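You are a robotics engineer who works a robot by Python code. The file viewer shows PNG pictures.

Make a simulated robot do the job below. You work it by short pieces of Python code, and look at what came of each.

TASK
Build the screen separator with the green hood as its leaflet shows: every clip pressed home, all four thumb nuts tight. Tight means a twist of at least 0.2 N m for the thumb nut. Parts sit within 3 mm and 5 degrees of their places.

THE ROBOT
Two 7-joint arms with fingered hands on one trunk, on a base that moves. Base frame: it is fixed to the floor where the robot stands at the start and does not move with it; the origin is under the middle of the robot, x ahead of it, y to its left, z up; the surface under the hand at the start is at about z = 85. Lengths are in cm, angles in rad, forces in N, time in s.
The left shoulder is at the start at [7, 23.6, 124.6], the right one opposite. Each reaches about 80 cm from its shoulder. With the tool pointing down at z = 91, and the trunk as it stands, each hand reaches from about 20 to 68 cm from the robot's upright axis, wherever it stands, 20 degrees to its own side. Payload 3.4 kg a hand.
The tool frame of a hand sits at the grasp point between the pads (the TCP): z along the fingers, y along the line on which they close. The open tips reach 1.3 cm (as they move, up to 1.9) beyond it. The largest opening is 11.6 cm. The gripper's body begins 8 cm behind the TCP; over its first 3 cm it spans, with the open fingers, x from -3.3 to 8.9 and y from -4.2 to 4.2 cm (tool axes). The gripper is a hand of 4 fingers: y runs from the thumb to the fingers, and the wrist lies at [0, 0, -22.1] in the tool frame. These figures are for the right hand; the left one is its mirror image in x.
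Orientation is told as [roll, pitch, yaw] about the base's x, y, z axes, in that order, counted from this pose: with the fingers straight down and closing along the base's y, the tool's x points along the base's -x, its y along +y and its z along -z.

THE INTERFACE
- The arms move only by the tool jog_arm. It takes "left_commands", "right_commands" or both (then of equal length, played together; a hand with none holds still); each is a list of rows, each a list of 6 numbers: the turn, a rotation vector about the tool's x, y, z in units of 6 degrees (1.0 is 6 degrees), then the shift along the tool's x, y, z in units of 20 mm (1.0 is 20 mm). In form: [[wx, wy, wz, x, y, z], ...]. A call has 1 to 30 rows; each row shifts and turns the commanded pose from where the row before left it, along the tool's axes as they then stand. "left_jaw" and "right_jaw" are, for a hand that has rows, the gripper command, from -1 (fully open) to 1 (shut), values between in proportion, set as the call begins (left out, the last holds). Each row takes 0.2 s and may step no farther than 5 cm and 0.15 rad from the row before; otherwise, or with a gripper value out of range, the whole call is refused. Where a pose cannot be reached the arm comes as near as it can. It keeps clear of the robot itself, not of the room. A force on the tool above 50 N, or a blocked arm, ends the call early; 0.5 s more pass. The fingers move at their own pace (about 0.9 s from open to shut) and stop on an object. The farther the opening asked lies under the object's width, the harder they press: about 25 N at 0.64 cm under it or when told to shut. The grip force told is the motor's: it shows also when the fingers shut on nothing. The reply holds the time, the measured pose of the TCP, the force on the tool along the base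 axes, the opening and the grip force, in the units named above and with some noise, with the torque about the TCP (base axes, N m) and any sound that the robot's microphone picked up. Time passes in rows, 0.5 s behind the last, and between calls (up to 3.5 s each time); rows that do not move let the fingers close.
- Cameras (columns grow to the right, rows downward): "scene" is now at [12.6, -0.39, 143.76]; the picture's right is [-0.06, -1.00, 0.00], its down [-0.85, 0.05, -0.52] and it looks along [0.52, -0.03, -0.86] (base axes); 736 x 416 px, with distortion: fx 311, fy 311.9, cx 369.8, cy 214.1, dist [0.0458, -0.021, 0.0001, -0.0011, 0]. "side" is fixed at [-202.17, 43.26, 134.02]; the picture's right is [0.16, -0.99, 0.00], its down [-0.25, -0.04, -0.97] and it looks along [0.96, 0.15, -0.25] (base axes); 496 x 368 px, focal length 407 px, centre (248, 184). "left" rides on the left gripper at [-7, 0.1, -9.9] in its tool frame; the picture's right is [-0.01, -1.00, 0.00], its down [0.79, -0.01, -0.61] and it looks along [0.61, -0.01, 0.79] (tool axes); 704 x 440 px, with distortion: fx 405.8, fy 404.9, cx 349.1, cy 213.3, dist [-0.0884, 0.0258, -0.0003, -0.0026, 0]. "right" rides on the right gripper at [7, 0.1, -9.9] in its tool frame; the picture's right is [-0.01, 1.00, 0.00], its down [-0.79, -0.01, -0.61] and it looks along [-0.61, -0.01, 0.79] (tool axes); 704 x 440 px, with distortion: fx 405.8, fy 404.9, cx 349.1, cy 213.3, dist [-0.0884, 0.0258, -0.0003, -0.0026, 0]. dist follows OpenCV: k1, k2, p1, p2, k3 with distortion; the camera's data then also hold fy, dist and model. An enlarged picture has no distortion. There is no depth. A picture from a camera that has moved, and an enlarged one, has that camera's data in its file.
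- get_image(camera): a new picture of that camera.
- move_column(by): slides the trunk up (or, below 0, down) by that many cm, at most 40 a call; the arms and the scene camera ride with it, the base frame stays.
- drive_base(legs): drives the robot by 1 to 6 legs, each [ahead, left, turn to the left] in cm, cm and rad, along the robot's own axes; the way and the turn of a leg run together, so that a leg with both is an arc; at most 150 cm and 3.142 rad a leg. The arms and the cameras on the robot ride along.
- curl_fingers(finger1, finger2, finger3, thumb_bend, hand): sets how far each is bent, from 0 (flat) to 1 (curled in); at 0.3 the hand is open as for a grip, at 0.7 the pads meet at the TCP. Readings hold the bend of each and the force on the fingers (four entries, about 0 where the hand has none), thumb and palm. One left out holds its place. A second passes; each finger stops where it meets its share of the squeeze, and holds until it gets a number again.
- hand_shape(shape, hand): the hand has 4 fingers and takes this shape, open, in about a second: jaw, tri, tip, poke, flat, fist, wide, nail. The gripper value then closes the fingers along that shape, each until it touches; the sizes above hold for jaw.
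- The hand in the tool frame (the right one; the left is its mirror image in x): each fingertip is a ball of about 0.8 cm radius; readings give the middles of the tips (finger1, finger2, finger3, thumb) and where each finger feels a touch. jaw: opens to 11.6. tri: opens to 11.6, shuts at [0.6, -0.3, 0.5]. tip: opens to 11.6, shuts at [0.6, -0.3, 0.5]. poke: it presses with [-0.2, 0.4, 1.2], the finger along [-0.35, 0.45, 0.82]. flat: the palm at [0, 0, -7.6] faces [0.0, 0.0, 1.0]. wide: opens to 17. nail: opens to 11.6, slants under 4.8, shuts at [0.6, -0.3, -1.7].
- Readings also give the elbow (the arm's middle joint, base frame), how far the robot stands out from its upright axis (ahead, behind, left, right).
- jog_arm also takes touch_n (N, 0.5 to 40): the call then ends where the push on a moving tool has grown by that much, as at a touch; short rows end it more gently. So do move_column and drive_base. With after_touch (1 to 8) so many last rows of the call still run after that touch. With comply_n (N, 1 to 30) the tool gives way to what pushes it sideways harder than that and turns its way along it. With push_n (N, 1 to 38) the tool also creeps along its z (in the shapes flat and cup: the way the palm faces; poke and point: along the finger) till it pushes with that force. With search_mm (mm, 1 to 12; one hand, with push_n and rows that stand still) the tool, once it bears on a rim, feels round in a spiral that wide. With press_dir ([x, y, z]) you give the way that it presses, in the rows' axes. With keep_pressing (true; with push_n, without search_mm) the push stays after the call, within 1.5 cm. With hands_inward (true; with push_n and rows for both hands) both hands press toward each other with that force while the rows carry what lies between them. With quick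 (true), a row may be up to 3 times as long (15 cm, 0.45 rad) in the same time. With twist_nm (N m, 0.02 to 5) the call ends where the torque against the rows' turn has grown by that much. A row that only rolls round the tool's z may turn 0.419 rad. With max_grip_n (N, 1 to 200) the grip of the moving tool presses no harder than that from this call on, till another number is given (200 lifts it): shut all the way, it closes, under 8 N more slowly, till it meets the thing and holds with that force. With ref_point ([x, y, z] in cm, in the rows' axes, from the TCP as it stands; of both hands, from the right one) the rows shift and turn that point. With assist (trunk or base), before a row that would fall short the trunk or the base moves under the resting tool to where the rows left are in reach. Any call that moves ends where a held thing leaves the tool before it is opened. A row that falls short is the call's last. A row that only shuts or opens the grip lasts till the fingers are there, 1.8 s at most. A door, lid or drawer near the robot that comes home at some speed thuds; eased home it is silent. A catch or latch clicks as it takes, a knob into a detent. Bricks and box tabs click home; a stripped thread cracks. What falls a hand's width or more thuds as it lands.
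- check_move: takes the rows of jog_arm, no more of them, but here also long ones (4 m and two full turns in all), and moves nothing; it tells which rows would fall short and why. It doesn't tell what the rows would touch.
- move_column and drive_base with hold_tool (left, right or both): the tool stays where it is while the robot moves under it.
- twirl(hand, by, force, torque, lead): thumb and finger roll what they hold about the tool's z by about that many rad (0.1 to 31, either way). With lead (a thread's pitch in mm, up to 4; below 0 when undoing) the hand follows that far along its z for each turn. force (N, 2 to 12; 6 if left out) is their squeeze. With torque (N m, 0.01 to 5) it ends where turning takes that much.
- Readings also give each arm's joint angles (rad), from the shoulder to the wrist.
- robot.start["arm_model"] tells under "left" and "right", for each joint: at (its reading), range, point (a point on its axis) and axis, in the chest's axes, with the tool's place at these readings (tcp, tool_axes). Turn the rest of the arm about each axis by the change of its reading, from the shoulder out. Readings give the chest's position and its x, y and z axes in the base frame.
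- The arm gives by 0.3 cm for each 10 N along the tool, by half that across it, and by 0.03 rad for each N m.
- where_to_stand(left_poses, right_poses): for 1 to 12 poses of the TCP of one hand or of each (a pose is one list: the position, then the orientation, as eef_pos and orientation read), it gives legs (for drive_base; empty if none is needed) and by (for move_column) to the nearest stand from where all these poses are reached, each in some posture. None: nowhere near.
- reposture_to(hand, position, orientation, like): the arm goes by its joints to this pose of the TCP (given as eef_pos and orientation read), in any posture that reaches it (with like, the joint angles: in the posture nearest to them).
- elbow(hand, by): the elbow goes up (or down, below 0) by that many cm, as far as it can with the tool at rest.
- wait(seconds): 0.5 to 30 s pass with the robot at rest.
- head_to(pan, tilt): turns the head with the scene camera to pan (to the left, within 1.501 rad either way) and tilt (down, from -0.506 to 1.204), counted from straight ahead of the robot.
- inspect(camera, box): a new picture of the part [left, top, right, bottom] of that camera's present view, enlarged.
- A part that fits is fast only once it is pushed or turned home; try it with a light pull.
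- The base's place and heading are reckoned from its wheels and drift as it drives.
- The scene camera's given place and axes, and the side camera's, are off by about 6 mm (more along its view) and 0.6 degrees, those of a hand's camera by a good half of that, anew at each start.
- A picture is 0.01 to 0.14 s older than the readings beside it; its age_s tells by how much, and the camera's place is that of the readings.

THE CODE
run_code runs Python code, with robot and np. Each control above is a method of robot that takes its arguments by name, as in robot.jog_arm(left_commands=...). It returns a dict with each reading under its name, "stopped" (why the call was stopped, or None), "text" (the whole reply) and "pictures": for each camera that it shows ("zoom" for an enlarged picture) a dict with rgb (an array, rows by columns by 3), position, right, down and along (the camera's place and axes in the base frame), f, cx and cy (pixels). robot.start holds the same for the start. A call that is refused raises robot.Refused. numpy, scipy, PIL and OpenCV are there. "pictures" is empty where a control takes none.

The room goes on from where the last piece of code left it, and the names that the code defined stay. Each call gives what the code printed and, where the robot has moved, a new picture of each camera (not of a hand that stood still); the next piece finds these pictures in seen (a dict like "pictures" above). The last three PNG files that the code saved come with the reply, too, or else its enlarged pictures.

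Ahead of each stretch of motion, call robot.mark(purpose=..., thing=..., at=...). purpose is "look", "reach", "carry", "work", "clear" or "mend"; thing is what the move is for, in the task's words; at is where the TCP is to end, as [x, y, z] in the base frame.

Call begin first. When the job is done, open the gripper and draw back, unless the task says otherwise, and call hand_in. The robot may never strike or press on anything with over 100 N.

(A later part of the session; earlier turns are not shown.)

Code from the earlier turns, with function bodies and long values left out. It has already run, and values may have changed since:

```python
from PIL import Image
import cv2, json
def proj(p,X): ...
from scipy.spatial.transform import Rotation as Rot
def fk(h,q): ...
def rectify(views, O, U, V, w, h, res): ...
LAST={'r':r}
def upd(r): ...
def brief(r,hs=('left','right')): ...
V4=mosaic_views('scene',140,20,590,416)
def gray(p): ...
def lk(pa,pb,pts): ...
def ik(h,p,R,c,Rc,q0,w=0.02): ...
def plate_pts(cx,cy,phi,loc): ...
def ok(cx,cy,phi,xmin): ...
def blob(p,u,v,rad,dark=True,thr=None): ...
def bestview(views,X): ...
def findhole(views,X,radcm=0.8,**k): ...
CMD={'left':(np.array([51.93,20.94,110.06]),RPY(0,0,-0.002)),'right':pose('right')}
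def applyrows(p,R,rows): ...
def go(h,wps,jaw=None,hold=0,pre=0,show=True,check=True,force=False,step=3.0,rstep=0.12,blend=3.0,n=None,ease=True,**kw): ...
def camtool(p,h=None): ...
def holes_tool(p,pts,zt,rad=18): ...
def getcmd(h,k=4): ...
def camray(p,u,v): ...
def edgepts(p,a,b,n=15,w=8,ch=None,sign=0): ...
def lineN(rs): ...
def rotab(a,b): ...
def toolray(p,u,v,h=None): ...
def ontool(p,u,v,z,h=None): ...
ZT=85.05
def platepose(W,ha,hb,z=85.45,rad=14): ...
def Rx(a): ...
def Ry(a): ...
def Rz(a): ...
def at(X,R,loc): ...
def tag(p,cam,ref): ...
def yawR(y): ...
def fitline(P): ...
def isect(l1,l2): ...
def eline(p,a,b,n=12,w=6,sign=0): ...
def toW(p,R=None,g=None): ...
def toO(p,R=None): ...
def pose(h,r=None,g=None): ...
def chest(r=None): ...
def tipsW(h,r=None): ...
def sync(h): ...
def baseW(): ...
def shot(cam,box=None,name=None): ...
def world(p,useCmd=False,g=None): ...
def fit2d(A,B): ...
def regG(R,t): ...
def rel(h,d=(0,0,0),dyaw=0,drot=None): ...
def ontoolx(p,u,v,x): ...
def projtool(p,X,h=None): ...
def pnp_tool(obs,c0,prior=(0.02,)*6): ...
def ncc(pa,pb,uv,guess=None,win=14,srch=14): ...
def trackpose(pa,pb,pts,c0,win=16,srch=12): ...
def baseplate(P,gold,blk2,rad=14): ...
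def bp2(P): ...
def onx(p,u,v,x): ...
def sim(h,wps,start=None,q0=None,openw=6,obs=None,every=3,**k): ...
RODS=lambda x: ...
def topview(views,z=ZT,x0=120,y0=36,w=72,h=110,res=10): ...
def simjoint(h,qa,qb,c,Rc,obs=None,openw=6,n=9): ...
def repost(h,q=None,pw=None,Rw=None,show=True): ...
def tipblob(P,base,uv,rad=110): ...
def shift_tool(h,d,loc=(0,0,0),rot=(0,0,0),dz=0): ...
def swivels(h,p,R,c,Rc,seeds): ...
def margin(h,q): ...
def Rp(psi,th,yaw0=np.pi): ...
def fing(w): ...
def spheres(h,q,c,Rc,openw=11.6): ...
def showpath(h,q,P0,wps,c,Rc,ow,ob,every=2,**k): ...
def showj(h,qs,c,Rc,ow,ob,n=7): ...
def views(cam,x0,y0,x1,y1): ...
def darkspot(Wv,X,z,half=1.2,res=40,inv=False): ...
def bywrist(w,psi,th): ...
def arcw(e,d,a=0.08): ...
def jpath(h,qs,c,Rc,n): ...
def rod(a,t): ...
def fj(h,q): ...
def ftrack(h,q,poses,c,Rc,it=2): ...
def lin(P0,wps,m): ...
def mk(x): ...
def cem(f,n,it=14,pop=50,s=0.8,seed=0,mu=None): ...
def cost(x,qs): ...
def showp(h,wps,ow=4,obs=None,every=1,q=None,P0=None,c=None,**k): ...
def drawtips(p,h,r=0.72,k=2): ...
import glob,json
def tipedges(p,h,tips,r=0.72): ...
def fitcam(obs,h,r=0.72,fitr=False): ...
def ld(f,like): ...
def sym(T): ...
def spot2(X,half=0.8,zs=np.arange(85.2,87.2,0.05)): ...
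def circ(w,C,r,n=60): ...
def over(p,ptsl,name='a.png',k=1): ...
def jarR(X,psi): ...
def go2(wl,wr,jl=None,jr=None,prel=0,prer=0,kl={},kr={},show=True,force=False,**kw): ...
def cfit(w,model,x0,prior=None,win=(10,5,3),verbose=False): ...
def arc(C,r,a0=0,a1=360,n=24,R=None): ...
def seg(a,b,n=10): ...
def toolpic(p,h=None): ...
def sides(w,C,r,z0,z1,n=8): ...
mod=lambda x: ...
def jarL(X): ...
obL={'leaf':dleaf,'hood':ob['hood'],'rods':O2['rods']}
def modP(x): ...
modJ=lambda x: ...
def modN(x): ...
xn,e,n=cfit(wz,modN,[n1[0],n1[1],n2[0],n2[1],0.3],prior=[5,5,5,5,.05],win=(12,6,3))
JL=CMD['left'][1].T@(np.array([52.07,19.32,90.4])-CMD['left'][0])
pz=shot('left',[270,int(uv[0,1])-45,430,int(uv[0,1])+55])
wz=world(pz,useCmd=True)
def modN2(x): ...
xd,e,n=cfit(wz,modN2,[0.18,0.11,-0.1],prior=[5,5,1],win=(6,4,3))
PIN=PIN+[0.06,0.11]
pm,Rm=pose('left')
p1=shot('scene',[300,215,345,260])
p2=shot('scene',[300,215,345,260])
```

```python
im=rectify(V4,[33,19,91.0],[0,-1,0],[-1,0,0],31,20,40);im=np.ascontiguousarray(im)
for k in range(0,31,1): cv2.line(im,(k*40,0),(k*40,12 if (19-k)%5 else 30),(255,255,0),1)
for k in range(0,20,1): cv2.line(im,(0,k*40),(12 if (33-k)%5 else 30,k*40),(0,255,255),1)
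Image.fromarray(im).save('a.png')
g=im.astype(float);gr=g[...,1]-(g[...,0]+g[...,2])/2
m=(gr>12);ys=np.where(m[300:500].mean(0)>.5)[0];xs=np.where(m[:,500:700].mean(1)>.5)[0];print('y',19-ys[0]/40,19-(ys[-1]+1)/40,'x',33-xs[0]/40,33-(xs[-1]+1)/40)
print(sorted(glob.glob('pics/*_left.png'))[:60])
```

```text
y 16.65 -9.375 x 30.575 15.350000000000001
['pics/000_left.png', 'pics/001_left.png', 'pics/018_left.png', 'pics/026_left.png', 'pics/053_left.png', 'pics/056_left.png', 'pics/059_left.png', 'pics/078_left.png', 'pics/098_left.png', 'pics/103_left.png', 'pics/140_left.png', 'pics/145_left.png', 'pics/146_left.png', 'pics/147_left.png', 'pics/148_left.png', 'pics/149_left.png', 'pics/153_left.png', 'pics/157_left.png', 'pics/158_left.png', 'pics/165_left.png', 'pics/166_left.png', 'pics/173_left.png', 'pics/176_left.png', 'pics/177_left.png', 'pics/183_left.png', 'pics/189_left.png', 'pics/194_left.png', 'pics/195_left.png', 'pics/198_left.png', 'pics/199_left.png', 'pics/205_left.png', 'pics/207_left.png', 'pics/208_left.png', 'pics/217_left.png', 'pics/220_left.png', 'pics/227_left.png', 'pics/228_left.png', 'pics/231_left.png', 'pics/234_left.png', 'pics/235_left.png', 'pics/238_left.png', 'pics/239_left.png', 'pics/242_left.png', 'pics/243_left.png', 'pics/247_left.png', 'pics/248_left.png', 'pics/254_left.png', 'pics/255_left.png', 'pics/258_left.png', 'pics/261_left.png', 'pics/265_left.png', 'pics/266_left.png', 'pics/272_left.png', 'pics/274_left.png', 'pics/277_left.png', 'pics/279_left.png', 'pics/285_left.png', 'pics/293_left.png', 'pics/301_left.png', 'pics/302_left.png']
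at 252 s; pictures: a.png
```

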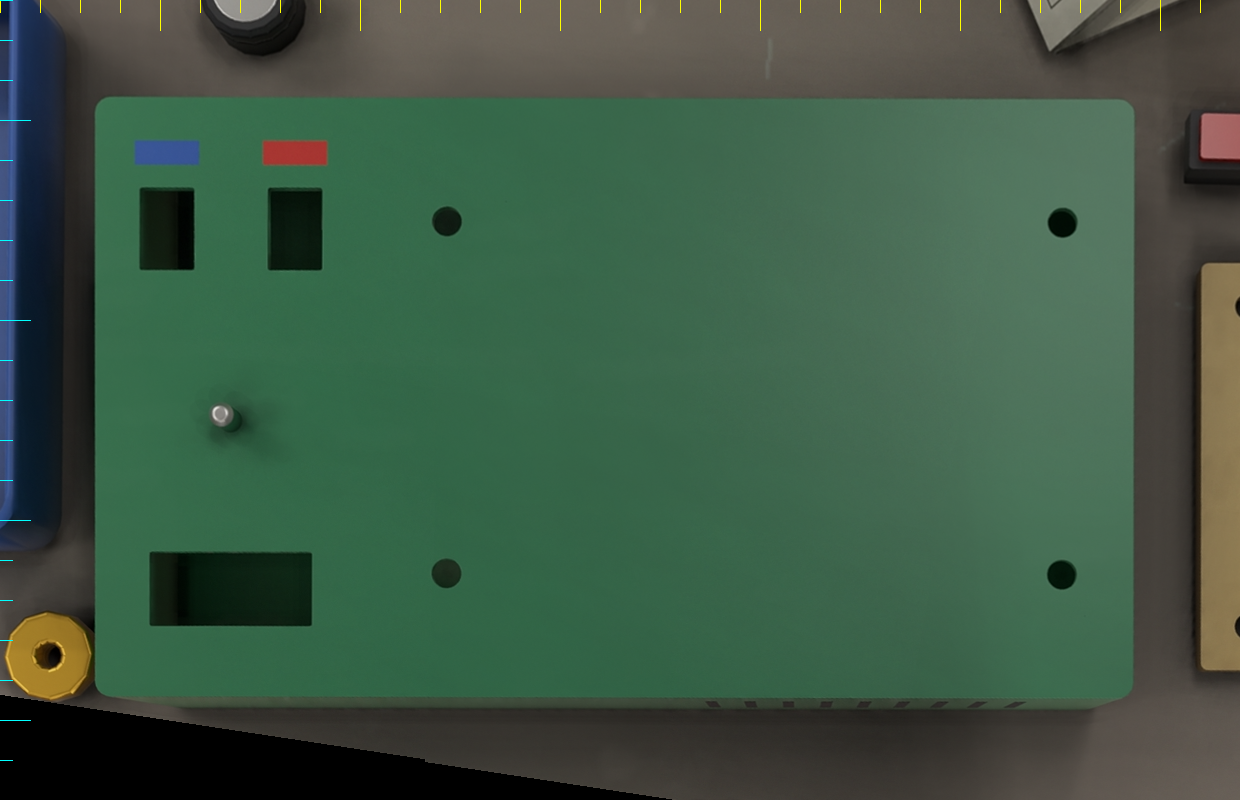

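```python
HC=np.array([23.05,3.95])
PH=(np.array([HC[0],HC[1],93.6]),yawR(-np.pi/2))
p_,R_=CMD['left']
W=[(p_+[0,0,8.5],R_),(np.array([40,13,99.5]),yawR(-0.7)),(np.array([HC[0]+1,HC[1]+0.5,96.5]),PH[1]),PH]
showp('left',W,obs=obL,step=3.2,every=3,ow=11.6,blend=2)
robot.mark(purpose='clear',thing='filter jar',at=[float(x) for x in W[0][0]])
r=upd(robot.hand_shape(shape='wide',hand='left'));brief(r,('left',));print(r['left_fingertips'])
p=shot('scene',[255,170,385,270],'a.png')
```

```text
0 [53.5 19.4 91. ] [ 1.13  0.62 -1.33  1.12 -1.88  1.4  -0.85] el [ 29.  37. 119.] self 19.4 leaf:10.9tip hood:20.3j2 rods:2.2knu
3 [51.9 18.6 98. ] [ 1.21  0.72 -1.3   1.34 -1.84  1.54 -0.83] el [ 29.  39. 122.] self 20.9 leaf:14.3tip hood:19.2tip rods:2.1tip
6 [45.3 15.5 98.8] [ 1.19  0.79 -1.33  1.66 -1.84  1.57 -0.92] el [ 29.  41. 122.] self 21.5 leaf:15.2tip hood:11.9tip rods:2.9tip
9 [38.8 12.3 99.3] [ 1.18  0.79 -1.36  1.9  -1.85  1.59 -1.02] el [ 28.  41. 122.] self 20.5 leaf:16.3tip hood:7.4tip rods:4.1tip
12 [32.5  9.  98.1] [ 1.16  0.72 -1.43  2.05 -1.9   1.59 -1.14] el [ 29.  39. 121.] self 17.4 leaf:16.7cam hood:5.8tip rods:9.6tip
15 [26.3  5.7 96.9] [ 1.15  0.59 -1.52  2.14 -1.96  1.6  -1.25] el [ 30.  36. 119.] self 14.3 leaf:14.7tip hood:4.7tip rods:16.3tip
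18 [23.1  4.  93.6] [ 1.1   0.5  -1.61  2.12 -2.06  1.56 -1.28] el [ 29.  34. 117.] self 12.1 leaf:12.2tip hood:1.3tip rods:19.9j2
t 253.2 stopped: None | base [-7.4, 7.34, -0.24] chest z 129.04
  left pos [53.7, 19.23, 89.21] ori [0.0, 0.004, -0.008] F [-0.9, 0.4, 0.0] M [-0.03, -0.01, 0.02] open 16.93 grip 0.1
    q [1.103, 0.614, -1.339, 1.1, -1.888, 1.361, -0.859] elbow [29.53, 36.86, 118.91] ff [0.1, 0.1, 0.0, 0.0, 0.0, 0.1]
  >> stops so far: 3
[[-1.91, 9.32, -1.19], [1.85, 9.25, -1.09], [1.92, -9.26, -1.09], [-1.89, -9.34, -1.37]]
at 253 s; pictures: scene, left, side, a.png
```

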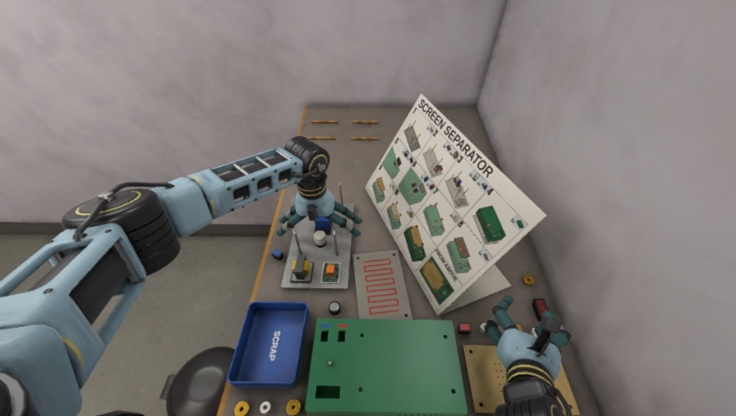

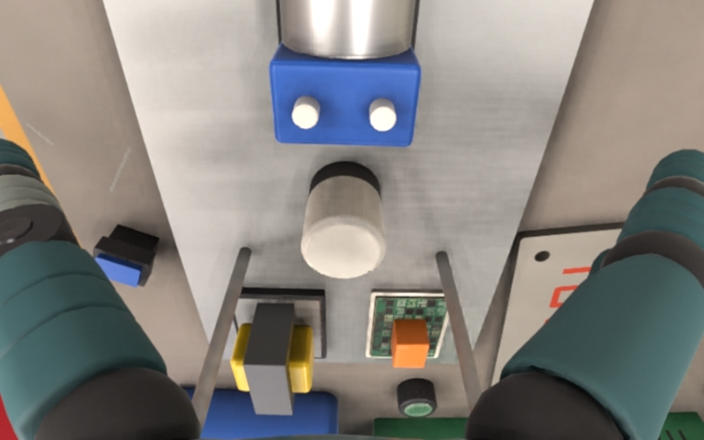

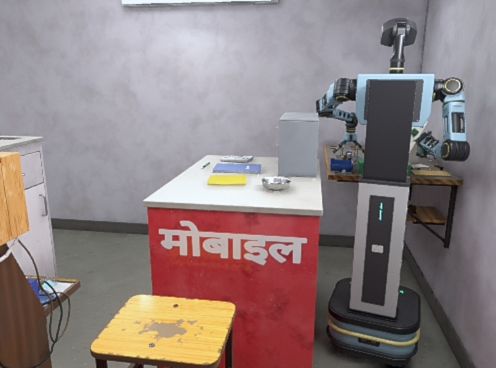

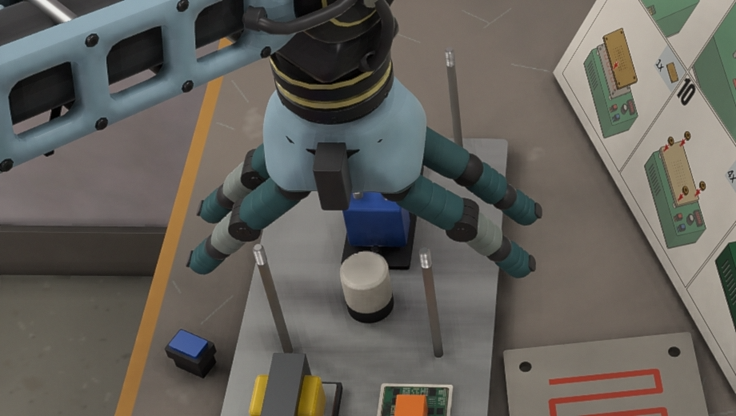

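```python
print(LAST['r']['left_bend'])
PH=(np.array([HC[0],HC[1],92.6]),yawR(-np.pi/2))
W=[(p_+[0,0,8.0],R_),(np.array([40,13,98.5]),yawR(-0.7)),(np.array([HC[0]+1,HC[1]+0.5,95.5]),PH[1]),PH]
robot.mark(purpose='reach',thing='green hood',at=[23.05,3.95,89.3])
r=go('left',W,step=3.2,blend=2)
p=shot('left');w=world(p,useCmd=True)
def hoodpts(O,yaw,z):
    c,s=np.cos(yaw),np.sin(yaw);f=lambda u,v:[O[0]+c*u-s*v,O[1]+s*u+c*v,z]
    return f
f=hoodpts([23.06,8.15],-np.pi/2,91)
over(p,[circ(w,f(0,4.4),.36,12),circ(w,f(0,-4.4),.36,12),proj(w,seg(f(-8.8,-7.5),f(-8.8,7.5),30)),proj(w,seg(f(-8.8,-7.5),f(8,-7.5),30)),proj(w,seg(f(-8.8,7.5),f(8,7.5),30))],'a.png',1.5)
```

```text
[0.0, 0.0, 0.01, 0.0]
t 258.3 stopped: None | base [-7.39, 7.34, -0.24] chest z 129.06
  left pos [23.13, 4.16, 92.42] ori [0.0, 0.0, -1.581] F [0.8, 0.3, 0.4] M [0.02, -0.02, 0.01] open 16.92 grip 0.1
    q [1.082, 0.504, -1.634, 2.108, -2.094, 1.539, -1.281] elbow [29.49, 33.71, 116.9] ff [0.0, 0.0, 0.0, 0.0, 0.1, 0.0]
  >> left joints allow a turn about the tool's z of: [1.92, -4.712]
  >> stops so far: 3
    cmd [23.05  3.95 92.6 ] meas-cmd [-0.02  0.05 -0.18] [ 0.   -0.   -0.13]
at 258 s; pictures: scene, left, side, a.png
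```

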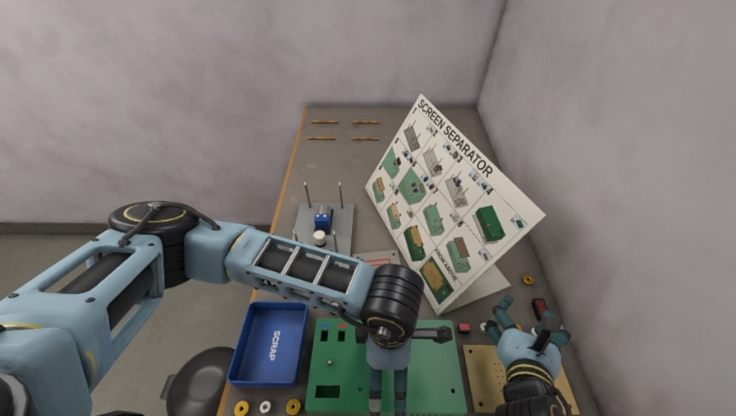

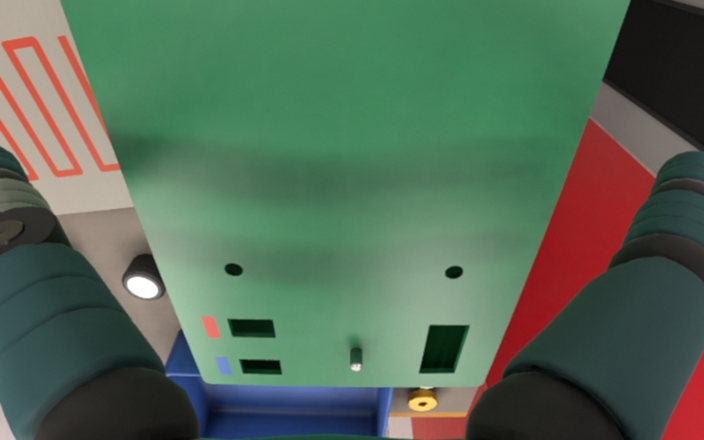

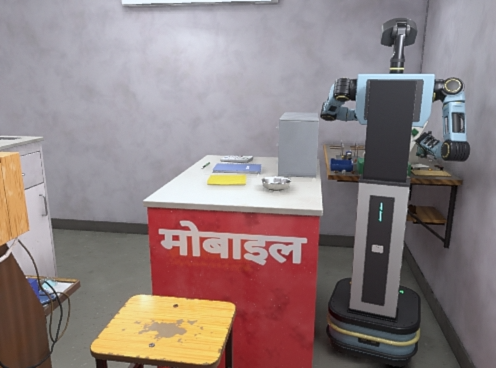

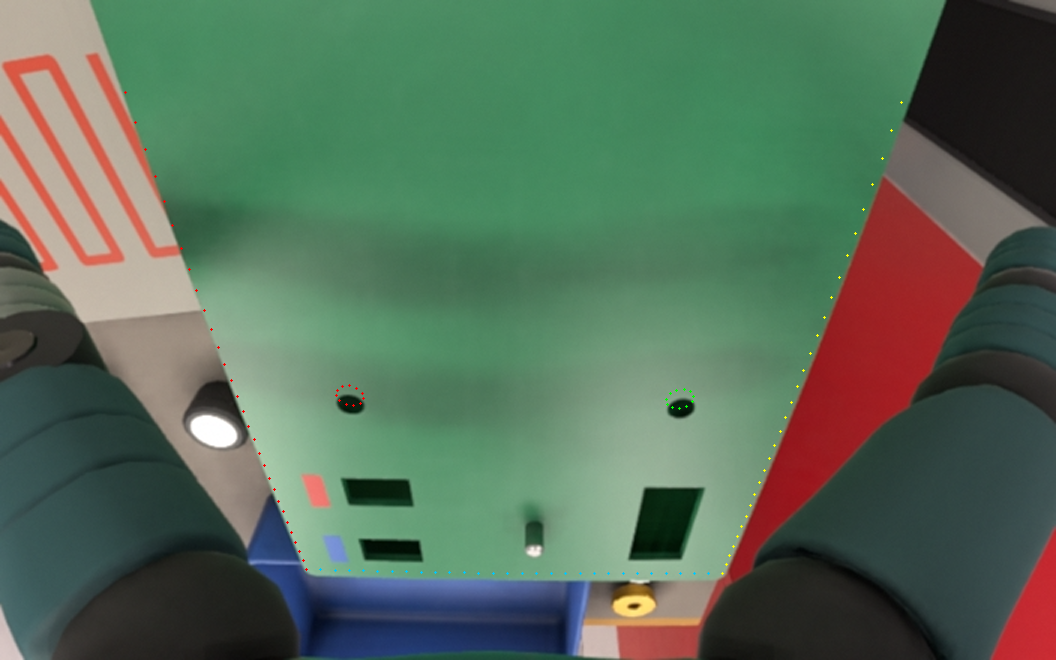

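```python
def rect(u0,u1,v0,v1,n=5,m=0.15):
    return [seg([u0+m,v0,0],[u1-m,v0,0],n),seg([u0+m,v1,0],[u1-m,v1,0],n),seg([u0,v0+m,0],[u0,v1-m,0],n),seg([u1,v0+m,0],[u1,v1-m,0],n)]
HM=[arc([0,4.4,0],.36,0,340,12),arc([0,-4.4,0],.36,0,340,12),seg([-8.8,-6.8,0],[-8.8,6.8,0],14),seg([-8,7.5,0],[2,7.5,0],14),seg([-8,-7.5,0],[2,-7.5,0],14)]+rect(-7.42,-3.37,-5.71,-3.86)+rect(-7.67,-6.32,3.19,5.24)+rect(-4.47,-3.12,3.19,5.24)
def place(M,x):
    R=Rot.from_euler('xyz',x[3:6]).as_matrix();return [L@R.T+x[:3] for L in M]
def fithood(p,x0,prior=(5,5,5,.01,.01,1),extra=(),win=(9,5,2.5)):
    w=world(p,useCmd=True);M=HM+list(extra);x,e,n=cfit(w,lambda x:place(M,x),x0,prior=np.array(prior),win=win)
    over(p,[proj(w,L) for L in place(M,x)],'a.png',1.8);return x,e,n
ex=[seg([2,7.5,0],[9,7.5,0],10),seg([2,-7.5,0],[9,-7.5,0],10)]
xh,e,n=fithood(p,[23.06,8.3,91.15,0,0,-np.pi/2],extra=ex);print(np.round(xh,3),e,n)
```

```text
[23.03  8.34 91.16 -0.    0.   -1.57] 0.17 146
at 258 s; pictures: a.png
```

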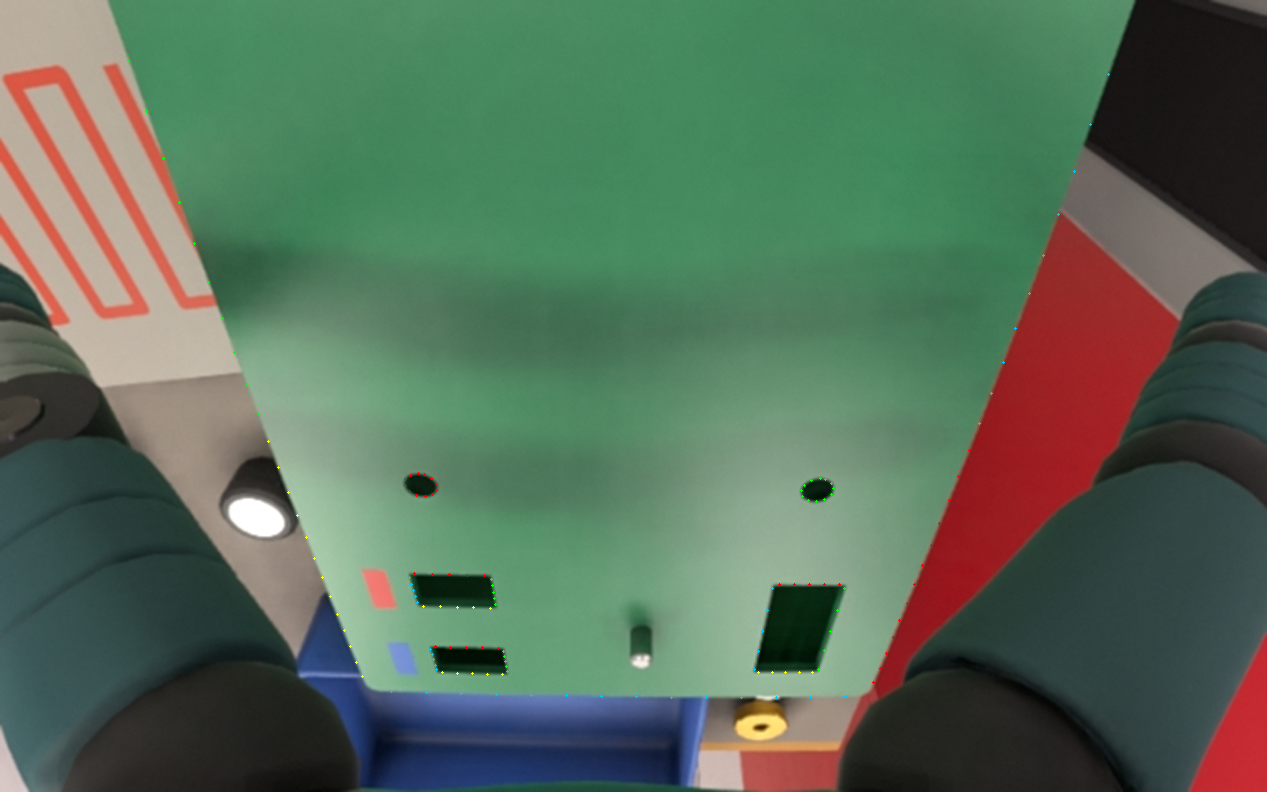

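```python
PH=(np.array([23.03,4.12,89.4]),yawR(xh[5]))
r=go('left',[PH],step=1.2)
r=go('left',[],jaw=1,hold=3,max_grip_n=20);print(r['left_fingertips'],r['left_bend'])
p=shot('left');xh,e,n=fithood(p,xh,extra=[]);print(np.round(xh,3),e,n)
p=shot('scene',[330,330,450,416],'b.png')
```

```text
t 259.7 stopped: None | base [-7.39, 7.35, -0.24] chest z 129.06
  left pos [23.22, 4.12, 89.18] ori [0.0, 0.0, -1.581] F [0.1, -0.7, 0.3] M [0.03, 0.01, -0.04] open 16.92 grip 0.2
    q [1.04, 0.496, -1.682, 2.046, -2.157, 1.477, -1.304] elbow [29.02, 33.66, 116.06] ff [0.1, 0.0, 0.1, 0.0, 0.0, 0.0]
  >> left joints allow a turn about the tool's z of: [1.92, -4.887]
  >> stops so far: 3
    cmd [23.03  4.12 89.4 ] meas-cmd [ 0.09 -0.16 -0.22] [ 0.   -0.   -0.07]
t 260.8 stopped: None | base [-7.4, 7.35, -0.24] chest z 129.04
  left pos [23.29, 4.02, 89.32] ori [-0.001, 0.0, -1.581] F [-2.0, 0.0, 4.6] M [0.0, 0.04, 0.03] open 15.82 grip 5.1
    q [1.044, 0.497, -1.679, 2.046, -2.15, 1.478, -1.306] elbow [28.98, 33.97, 116.1] ff [3.1, 1.6, 3.5, 0.0, 4.2, 0.0]
  >> left_mean force: [-1.17, 0.25, 2.13]
  >> left_touch: [[-1.9, 7.63, -1.7], [1.98, 7.59, -1.67], [1.85, -7.39, -1.71], [-1.93, -7.4, -1.62]]
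  >> right_mean force: [-0.06, 0.04, 0.11]
  >> left joints allow a turn about the tool's z of: [1.92, -4.887]
  >> stops so far: 3
    cmd [23.03  4.12 89.4 ] meas-cmd [ 0.16 -0.26 -0.08] [ 0.    0.06 -0.07]
[[-1.91, 8.9, -0.87], [1.92, 8.92, -0.91], [1.86, -8.75, -0.83], [-1.93, -8.63, -0.85]] [0.05, 0.04, 0.07, 0.26]
[23.14  8.52 90.89 -0.    0.   -1.57] 0.33 92
at 261 s; pictures: scene, left, side, a.png, b.png
```

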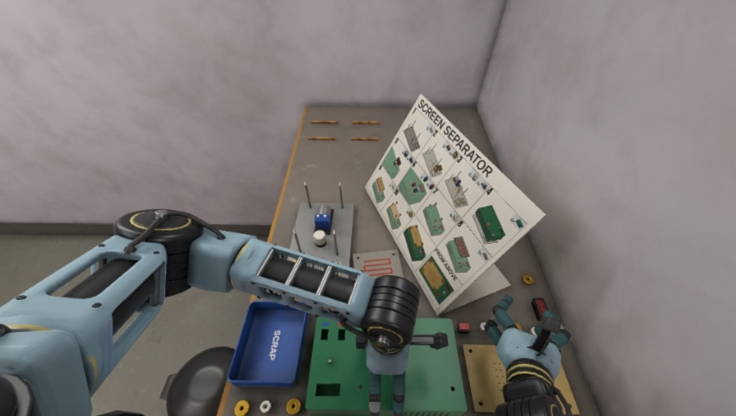

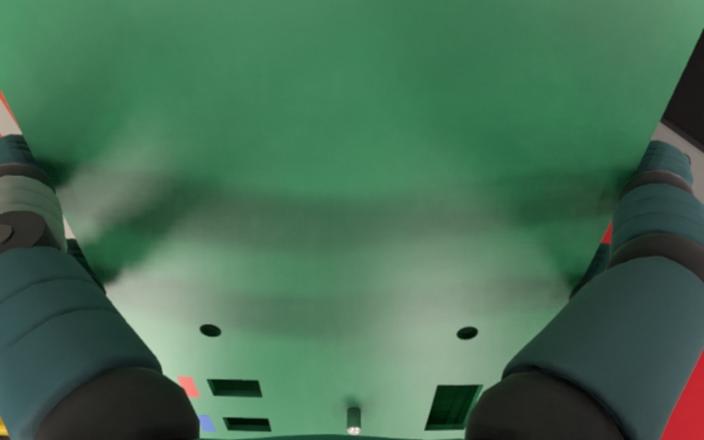

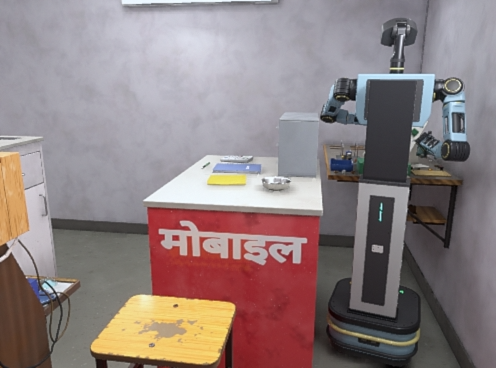

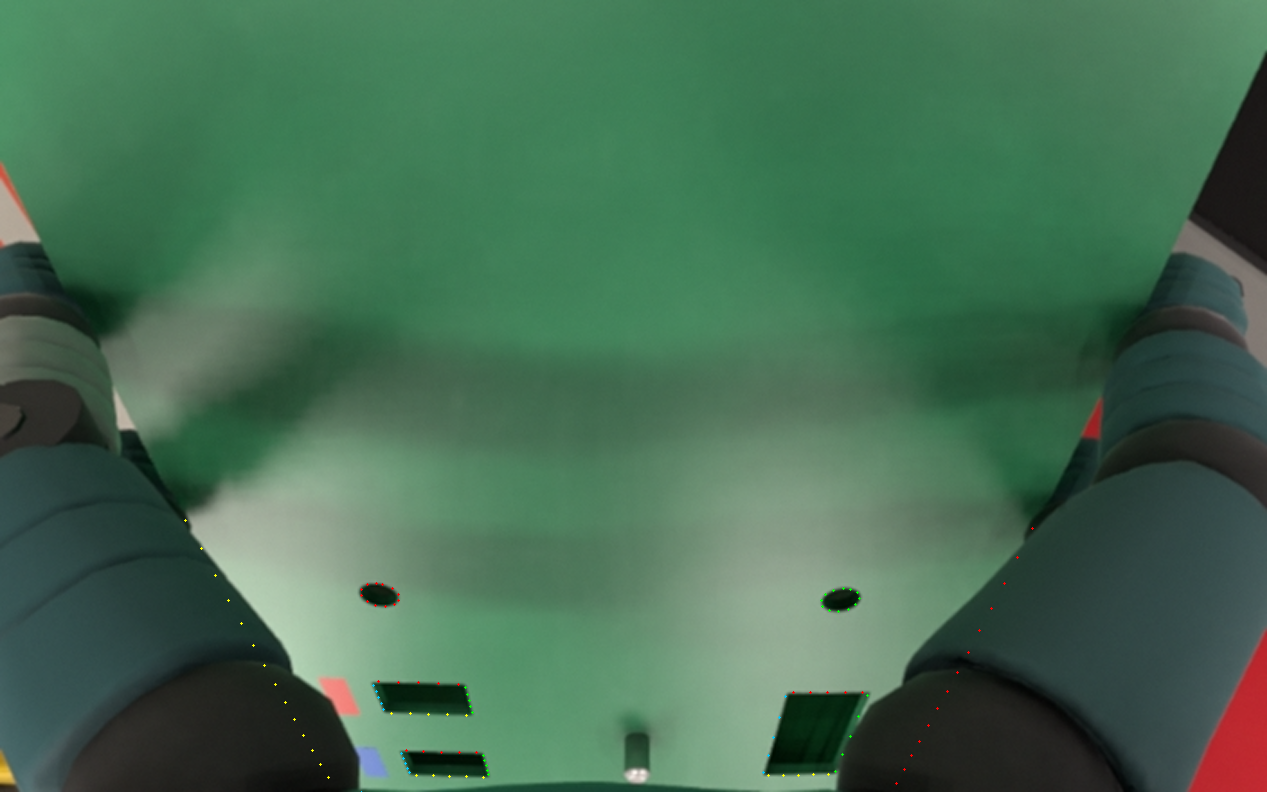

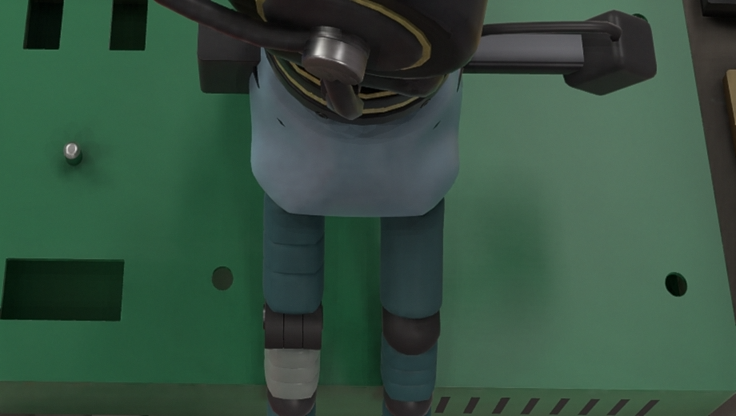

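```python
robot.mark(purpose='carry',thing='green hood',at=[52.6,19.3,91.2])
r=go('left',[rel('left',(0.08,0,0.8))],step=0.2,ease=False,hold=3,max_grip_n=40);print(r['left_fingertips'],r['left_bend'])
p=shot('scene',[330,330,450,416],'b.png')
```

```text
t 262.7 stopped: None | base [-7.39, 7.34, -0.24] chest z 129.04
  left pos [23.29, 4.13, 89.98] ori [0.002, 0.0, -1.581] F [-1.5, -0.2, 1.7] M [0.03, -0.04, 0.01] open 15.24 grip 5.2
    q [1.054, 0.501, -1.67, 2.061, -2.14, 1.492, -1.3] elbow [29.24, 33.64, 116.31] ff [2.3, 1.9, 2.3, 0.0, 3.2, 0.0]
  >> left_mean force: [-1.79, -0.25, 1.16]
  >> left_touch: [[-1.91, 7.63, -1.02], [1.9, 7.66, -1.03], [1.84, -7.36, -1.02], [-1.94, -7.38, -1.03]]
  >> right_mean force: [0.23, 0.02, -0.03]
  >> left joints allow a turn about the tool's z of: [1.92, -4.887]
  >> stops so far: 3
    cmd [23.11  4.12 90.2 ] meas-cmd [ 0.08 -0.15 -0.22] [-0.   -0.11 -0.07]
[[-1.92, 8.44, -0.66], [1.87, 8.54, -0.71], [1.9, -8.28, -0.58], [-1.93, -8.29, -0.7]] [0.09, 0.08, 0.11, 0.31]
at 263 s; pictures: scene, left, side, b.png
```

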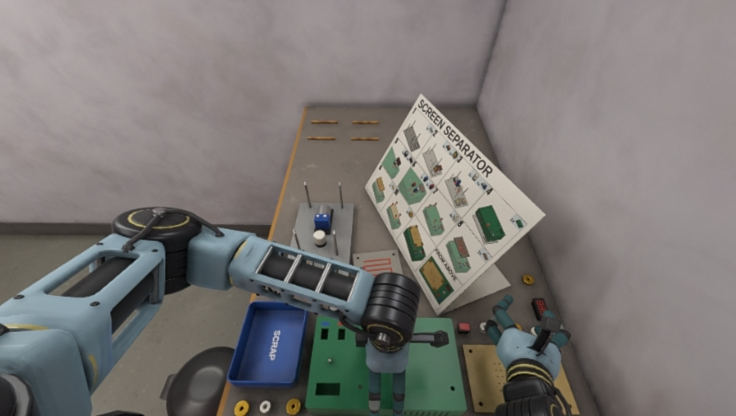

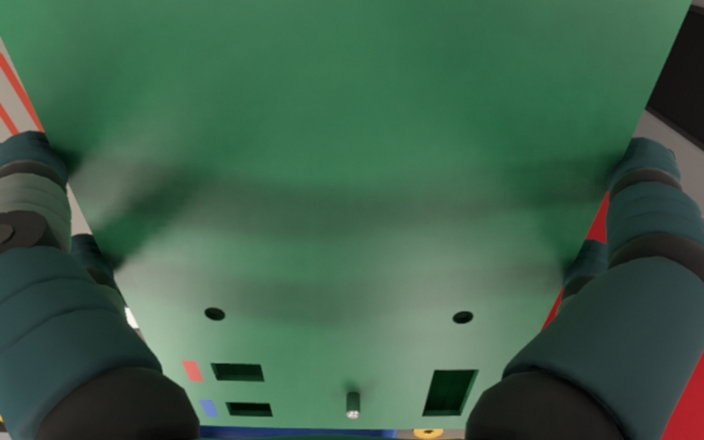

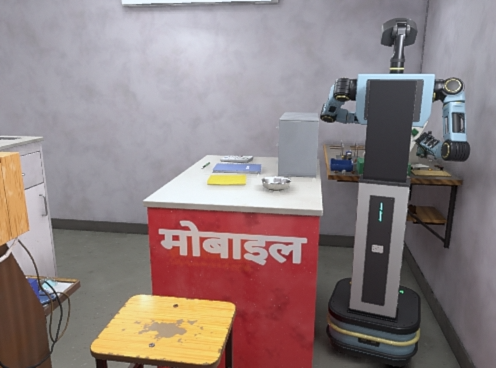

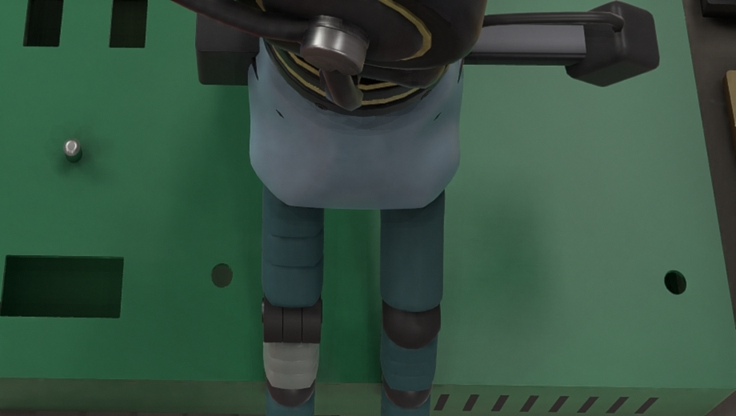

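```python
r=go('left',[rel('left',(0.05,0,0.3))],step=0.15,ease=False,hold=3,jaw=1);print(r['left_fingertips'],r['left_bend'])
```

```text
t 264.0 stopped: None | base [-7.39, 7.35, -0.24] chest z 129.02
  left pos [23.37, 4.1, 90.35] ori [0.004, 0.0, -1.583] F [-0.7, 0.6, 1.2] M [0.01, -0.03, -0.03] open 15.15 grip 5.5
    q [1.059, 0.503, -1.665, 2.066, -2.133, 1.497, -1.3] elbow [29.27, 33.79, 116.68] ff [0.8, 2.3, 1.1, 0.1, 1.9, 0.0]
  >> left_mean force: [-0.4, 0.29, 1.16]
  >> left_touch: [[-1.95, 7.56, -0.68], [1.84, 7.61, -0.69], [1.85, -7.44, -0.68], [-2.0, -7.4, -0.72]]
  >> right_mean force: [0.05, -0.05, -0.06]
  >> left joints allow a turn about the tool's z of: [1.92, -4.887]
  >> stops so far: 3
    cmd [23.16  4.12 90.5 ] meas-cmd [ 0.11 -0.18 -0.15] [-0.   -0.23 -0.18]
[[-1.84, 8.56, -0.53], [1.92, 8.43, -0.51], [1.9, -8.28, -0.58], [-1.93, -8.19, -0.59]] [0.1, 0.1, 0.12, 0.31]
at 264 s; pictures: scene, side
```

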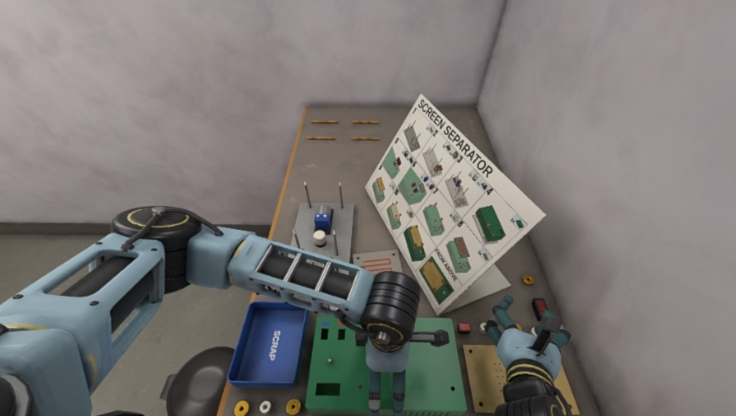

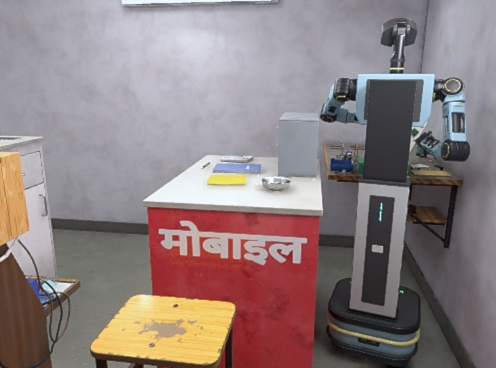

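```python
r=upd(robot.curl_fingers(finger1=0.35,finger2=0.35,finger3=0.37,thumb_bend=0.55,hand='left'));brief(r,('left',));print(r['left_fingertips'],r['left_bend'])
p=shot('left',[0,90,130,210],'a.png');p=shot('left',[574,90,704,210],'b.png')
```

```text
t 264.9 stopped: None | base [-7.4, 7.35, -0.24] chest z 129.11
  left pos [23.19, 4.11, 90.68] ori [0.004, -0.002, -1.589] F [-4.0, 0.9, 9.3] M [-0.04, -0.15, -0.14] open 14.64 grip 16.8
    q [1.061, 0.503, -1.663, 2.073, -2.131, 1.499, -1.3] elbow [29.35, 34.12, 116.47] ff [6.7, 8.1, 1.8, 0.0, 16.5, 0.0]
  >> left_mean force: [-3.02, 0.06, 6.41]
  >> left_touch: [[-1.83, 7.94, -0.39], [1.92, 7.9, -0.43], [1.88, -7.12, -0.4], [-1.91, -7.02, -0.39]]
  >> right_mean force: [0.17, -0.02, 0.1]
  >> stops so far: 3
[[-1.84, 8.56, -0.53], [1.93, 8.49, -0.55], [1.99, -7.95, -0.15], [-1.91, -7.62, -0.2]] [0.09, 0.09, 0.15, 0.32]
at 265 s; pictures: scene, left, side, a.png, b.png
```

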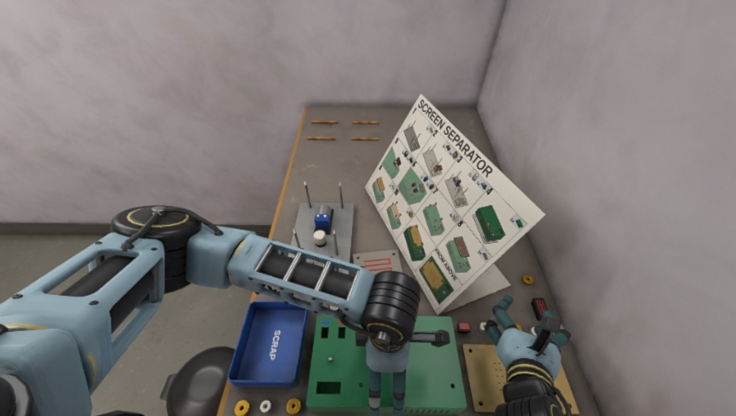

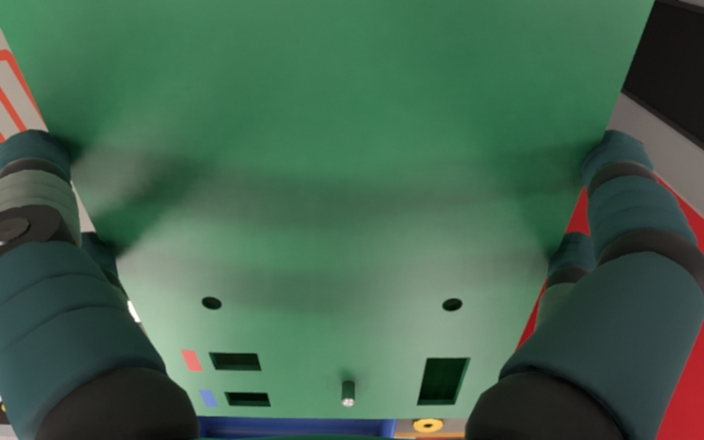

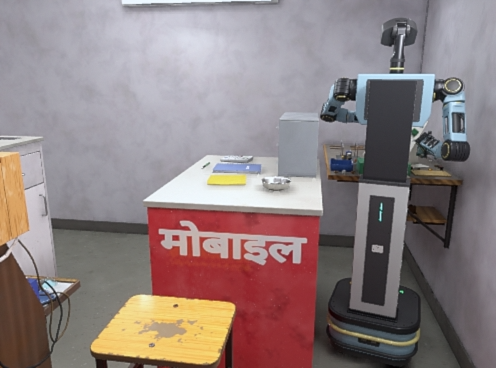

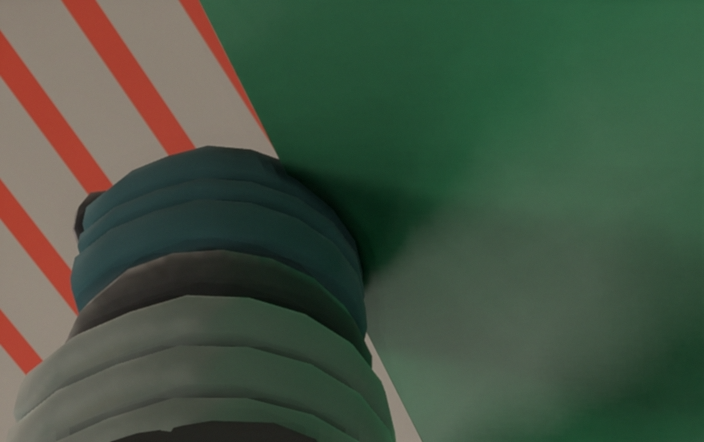

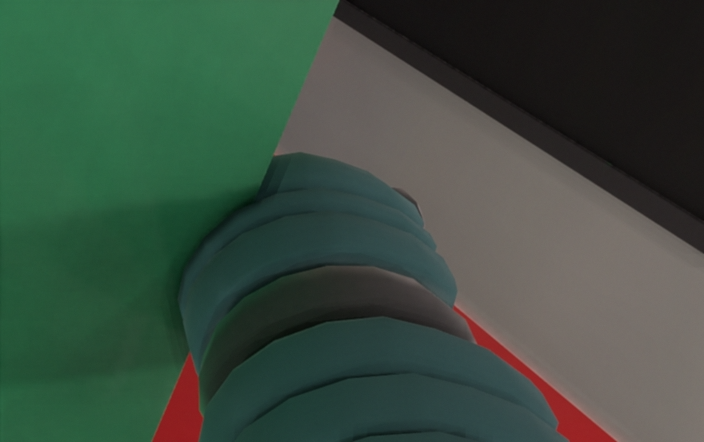

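```python
r=go('left',[rel('left',(0.3,0,-0.9))],jaw=-1,pre=2,step=0.4,ease=False)
r=upd(robot.curl_fingers(finger1=0.35,finger2=0.35,finger3=0.37,thumb_bend=0.55,hand='left'));brief(r,('left',));print(r['left_fingertips'],r['left_bend'])
r=go('left',[rel('left',(0,0,0.6))],step=0.15,ease=False,hold=2);print(r['left_fingertips'],r['left_bend'])
```

```text
t 267.1 stopped: None | base [-7.39, 7.35, -0.24] chest z 128.91
  left pos [23.58, 4.12, 89.51] ori [0.003, 0.0, -1.581] F [-0.2, -0.8, 0.8] M [0.03, 0.01, -0.01] open 17.02 grip 0.1
    q [1.047, 0.501, -1.677, 2.044, -2.149, 1.477, -1.311] elbow [29.3, 34.12, 116.28] ff [0.1, 0.0, 0.0, 0.0, 0.0, 0.1]
  >> left joints allow a turn about the tool's z of: [1.92, -4.887]
  >> stops so far: 3
    cmd [23.46  4.12 89.6 ] meas-cmd [ 0.02 -0.16 -0.09] [-0.   -0.17 -0.07]
t 268.3 stopped: None | base [-7.4, 7.35, -0.24] chest z 129.0
  left pos [23.15, 4.11, 90.14] ori [0.011, -0.006, -1.587] F [-6.8, 0.0, 18.9] M [-0.06, -0.33, -0.04] open 14.96 grip 22.5
    q [1.054, 0.501, -1.672, 2.061, -2.147, 1.487, -1.304] elbow [29.16, 33.59, 116.09] ff [9.7, 9.5, 5.3, 0.1, 20.8, 0.0]
  >> left_mean force: [-4.13, 0.28, 10.25]
  >> left_touch: [[-1.94, 8.68, -0.81], [1.79, 8.59, -0.79], [1.9, -6.42, -0.99], [-1.88, -6.25, -0.98]]
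  >> right_mean force: [-0.03, -0.13, 0.03]
  >> stops so far: 3
[[-1.85, 9.23, -1.2], [1.91, 9.08, -1.06], [1.83, -7.62, 0.1], [-1.93, -7.26, 0.03]] [0.0, 0.0, 0.19, 0.31]
t 269.7 stopped: None | base [-7.39, 7.34, -0.24] chest z 128.98
  left pos [23.48, 4.11, 90.57] ori [0.035, -0.003, -1.586] F [-5.4, -0.3, 12.8] M [-0.02, -1.02, -0.08] open 12.32 grip 10.4
    q [1.065, 0.497, -1.674, 2.079, -2.162, 1.504, -1.286] elbow [29.32, 33.79, 116.08] ff [5.9, 6.1, 0.0, 0.0, 9.8, 0.1]
  >> left_mean force: [-6.23, -0.35, 12.32]
  >> left_touch: [[-1.87, 8.82, -0.12], [1.94, 8.8, -0.19], -, [-1.89, -4.53, 0.11]]
  >> right_mean force: [-0.14, 0.08, 0.08]
  >> left joints allow a turn about the tool's z of: [1.92, -4.887]
  >> stops so far: 3
    cmd [23.46  4.12 90.2 ] meas-cmd [-0.08 -0.17  0.37] [-0.18 -2.   -0.35]
[[-1.96, 8.78, -0.77], [1.91, 8.81, -0.66], [1.97, -6.02, 0.79], [-1.92, -4.87, 0.78]] [0.05, 0.05, 0.34, 0.34]
at 270 s; pictures: scene, left, side
```

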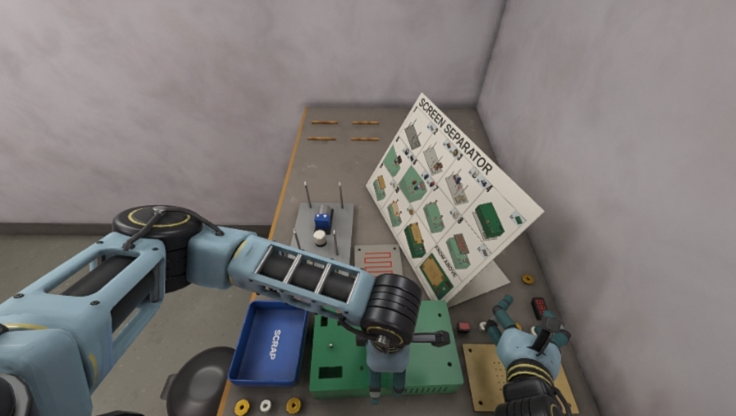

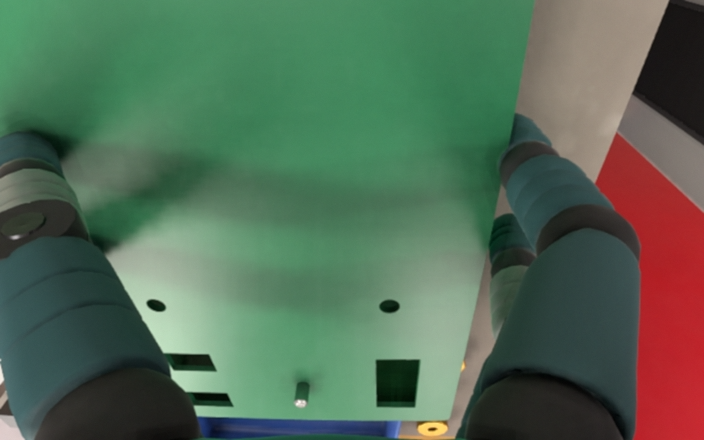

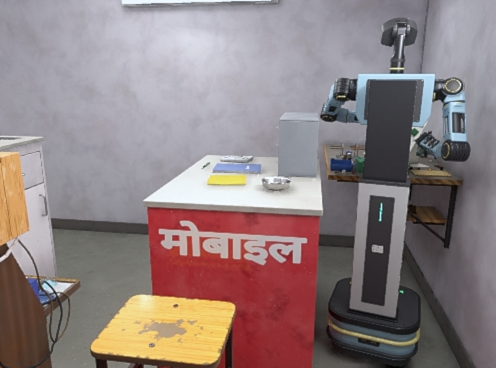

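```python
robot.mark(purpose='mend',thing='green hood',at=[23.5,4.1,94])
r=go('left',[rel('left',(-0.4,0,1.0)),rel('left',(0,0,4.5))],jaw=-1,step=1.0,blend=0.5)
S6=views('scene',215,80,600,416);W6=[world(p) for p in S6]
im=rectify(W6,[70,36,ZT],[0,-1,0],[-1,0,0],72,60,16);Image.fromarray(im).save('a.png')
```

```text
t 271.6 stopped: None | base [-7.39, 7.35, -0.24] chest z 129.08
  left pos [23.61, 4.24, 94.35] ori [0.001, 0.001, -1.582] F [0.0, 0.5, -1.1] M [-0.07, 0.02, -0.03] open 16.87 grip 0.1
    q [1.119, 0.52, -1.6, 2.14, -2.04, 1.571, -1.281] elbow [30.07, 34.0, 117.91] ff [0.0, 0.0, 0.1, 0.0, 0.0, 0.0]
  >> left joints allow a turn about the tool's z of: [1.745, -4.538]
  >> stops so far: 3
    cmd [23.46  4.12 94.7 ] meas-cmd [ 0.05 -0.04 -0.35] [ 0.06 -0.06 -0.12]
at 272 s; pictures: scene, left, side, a.png
```

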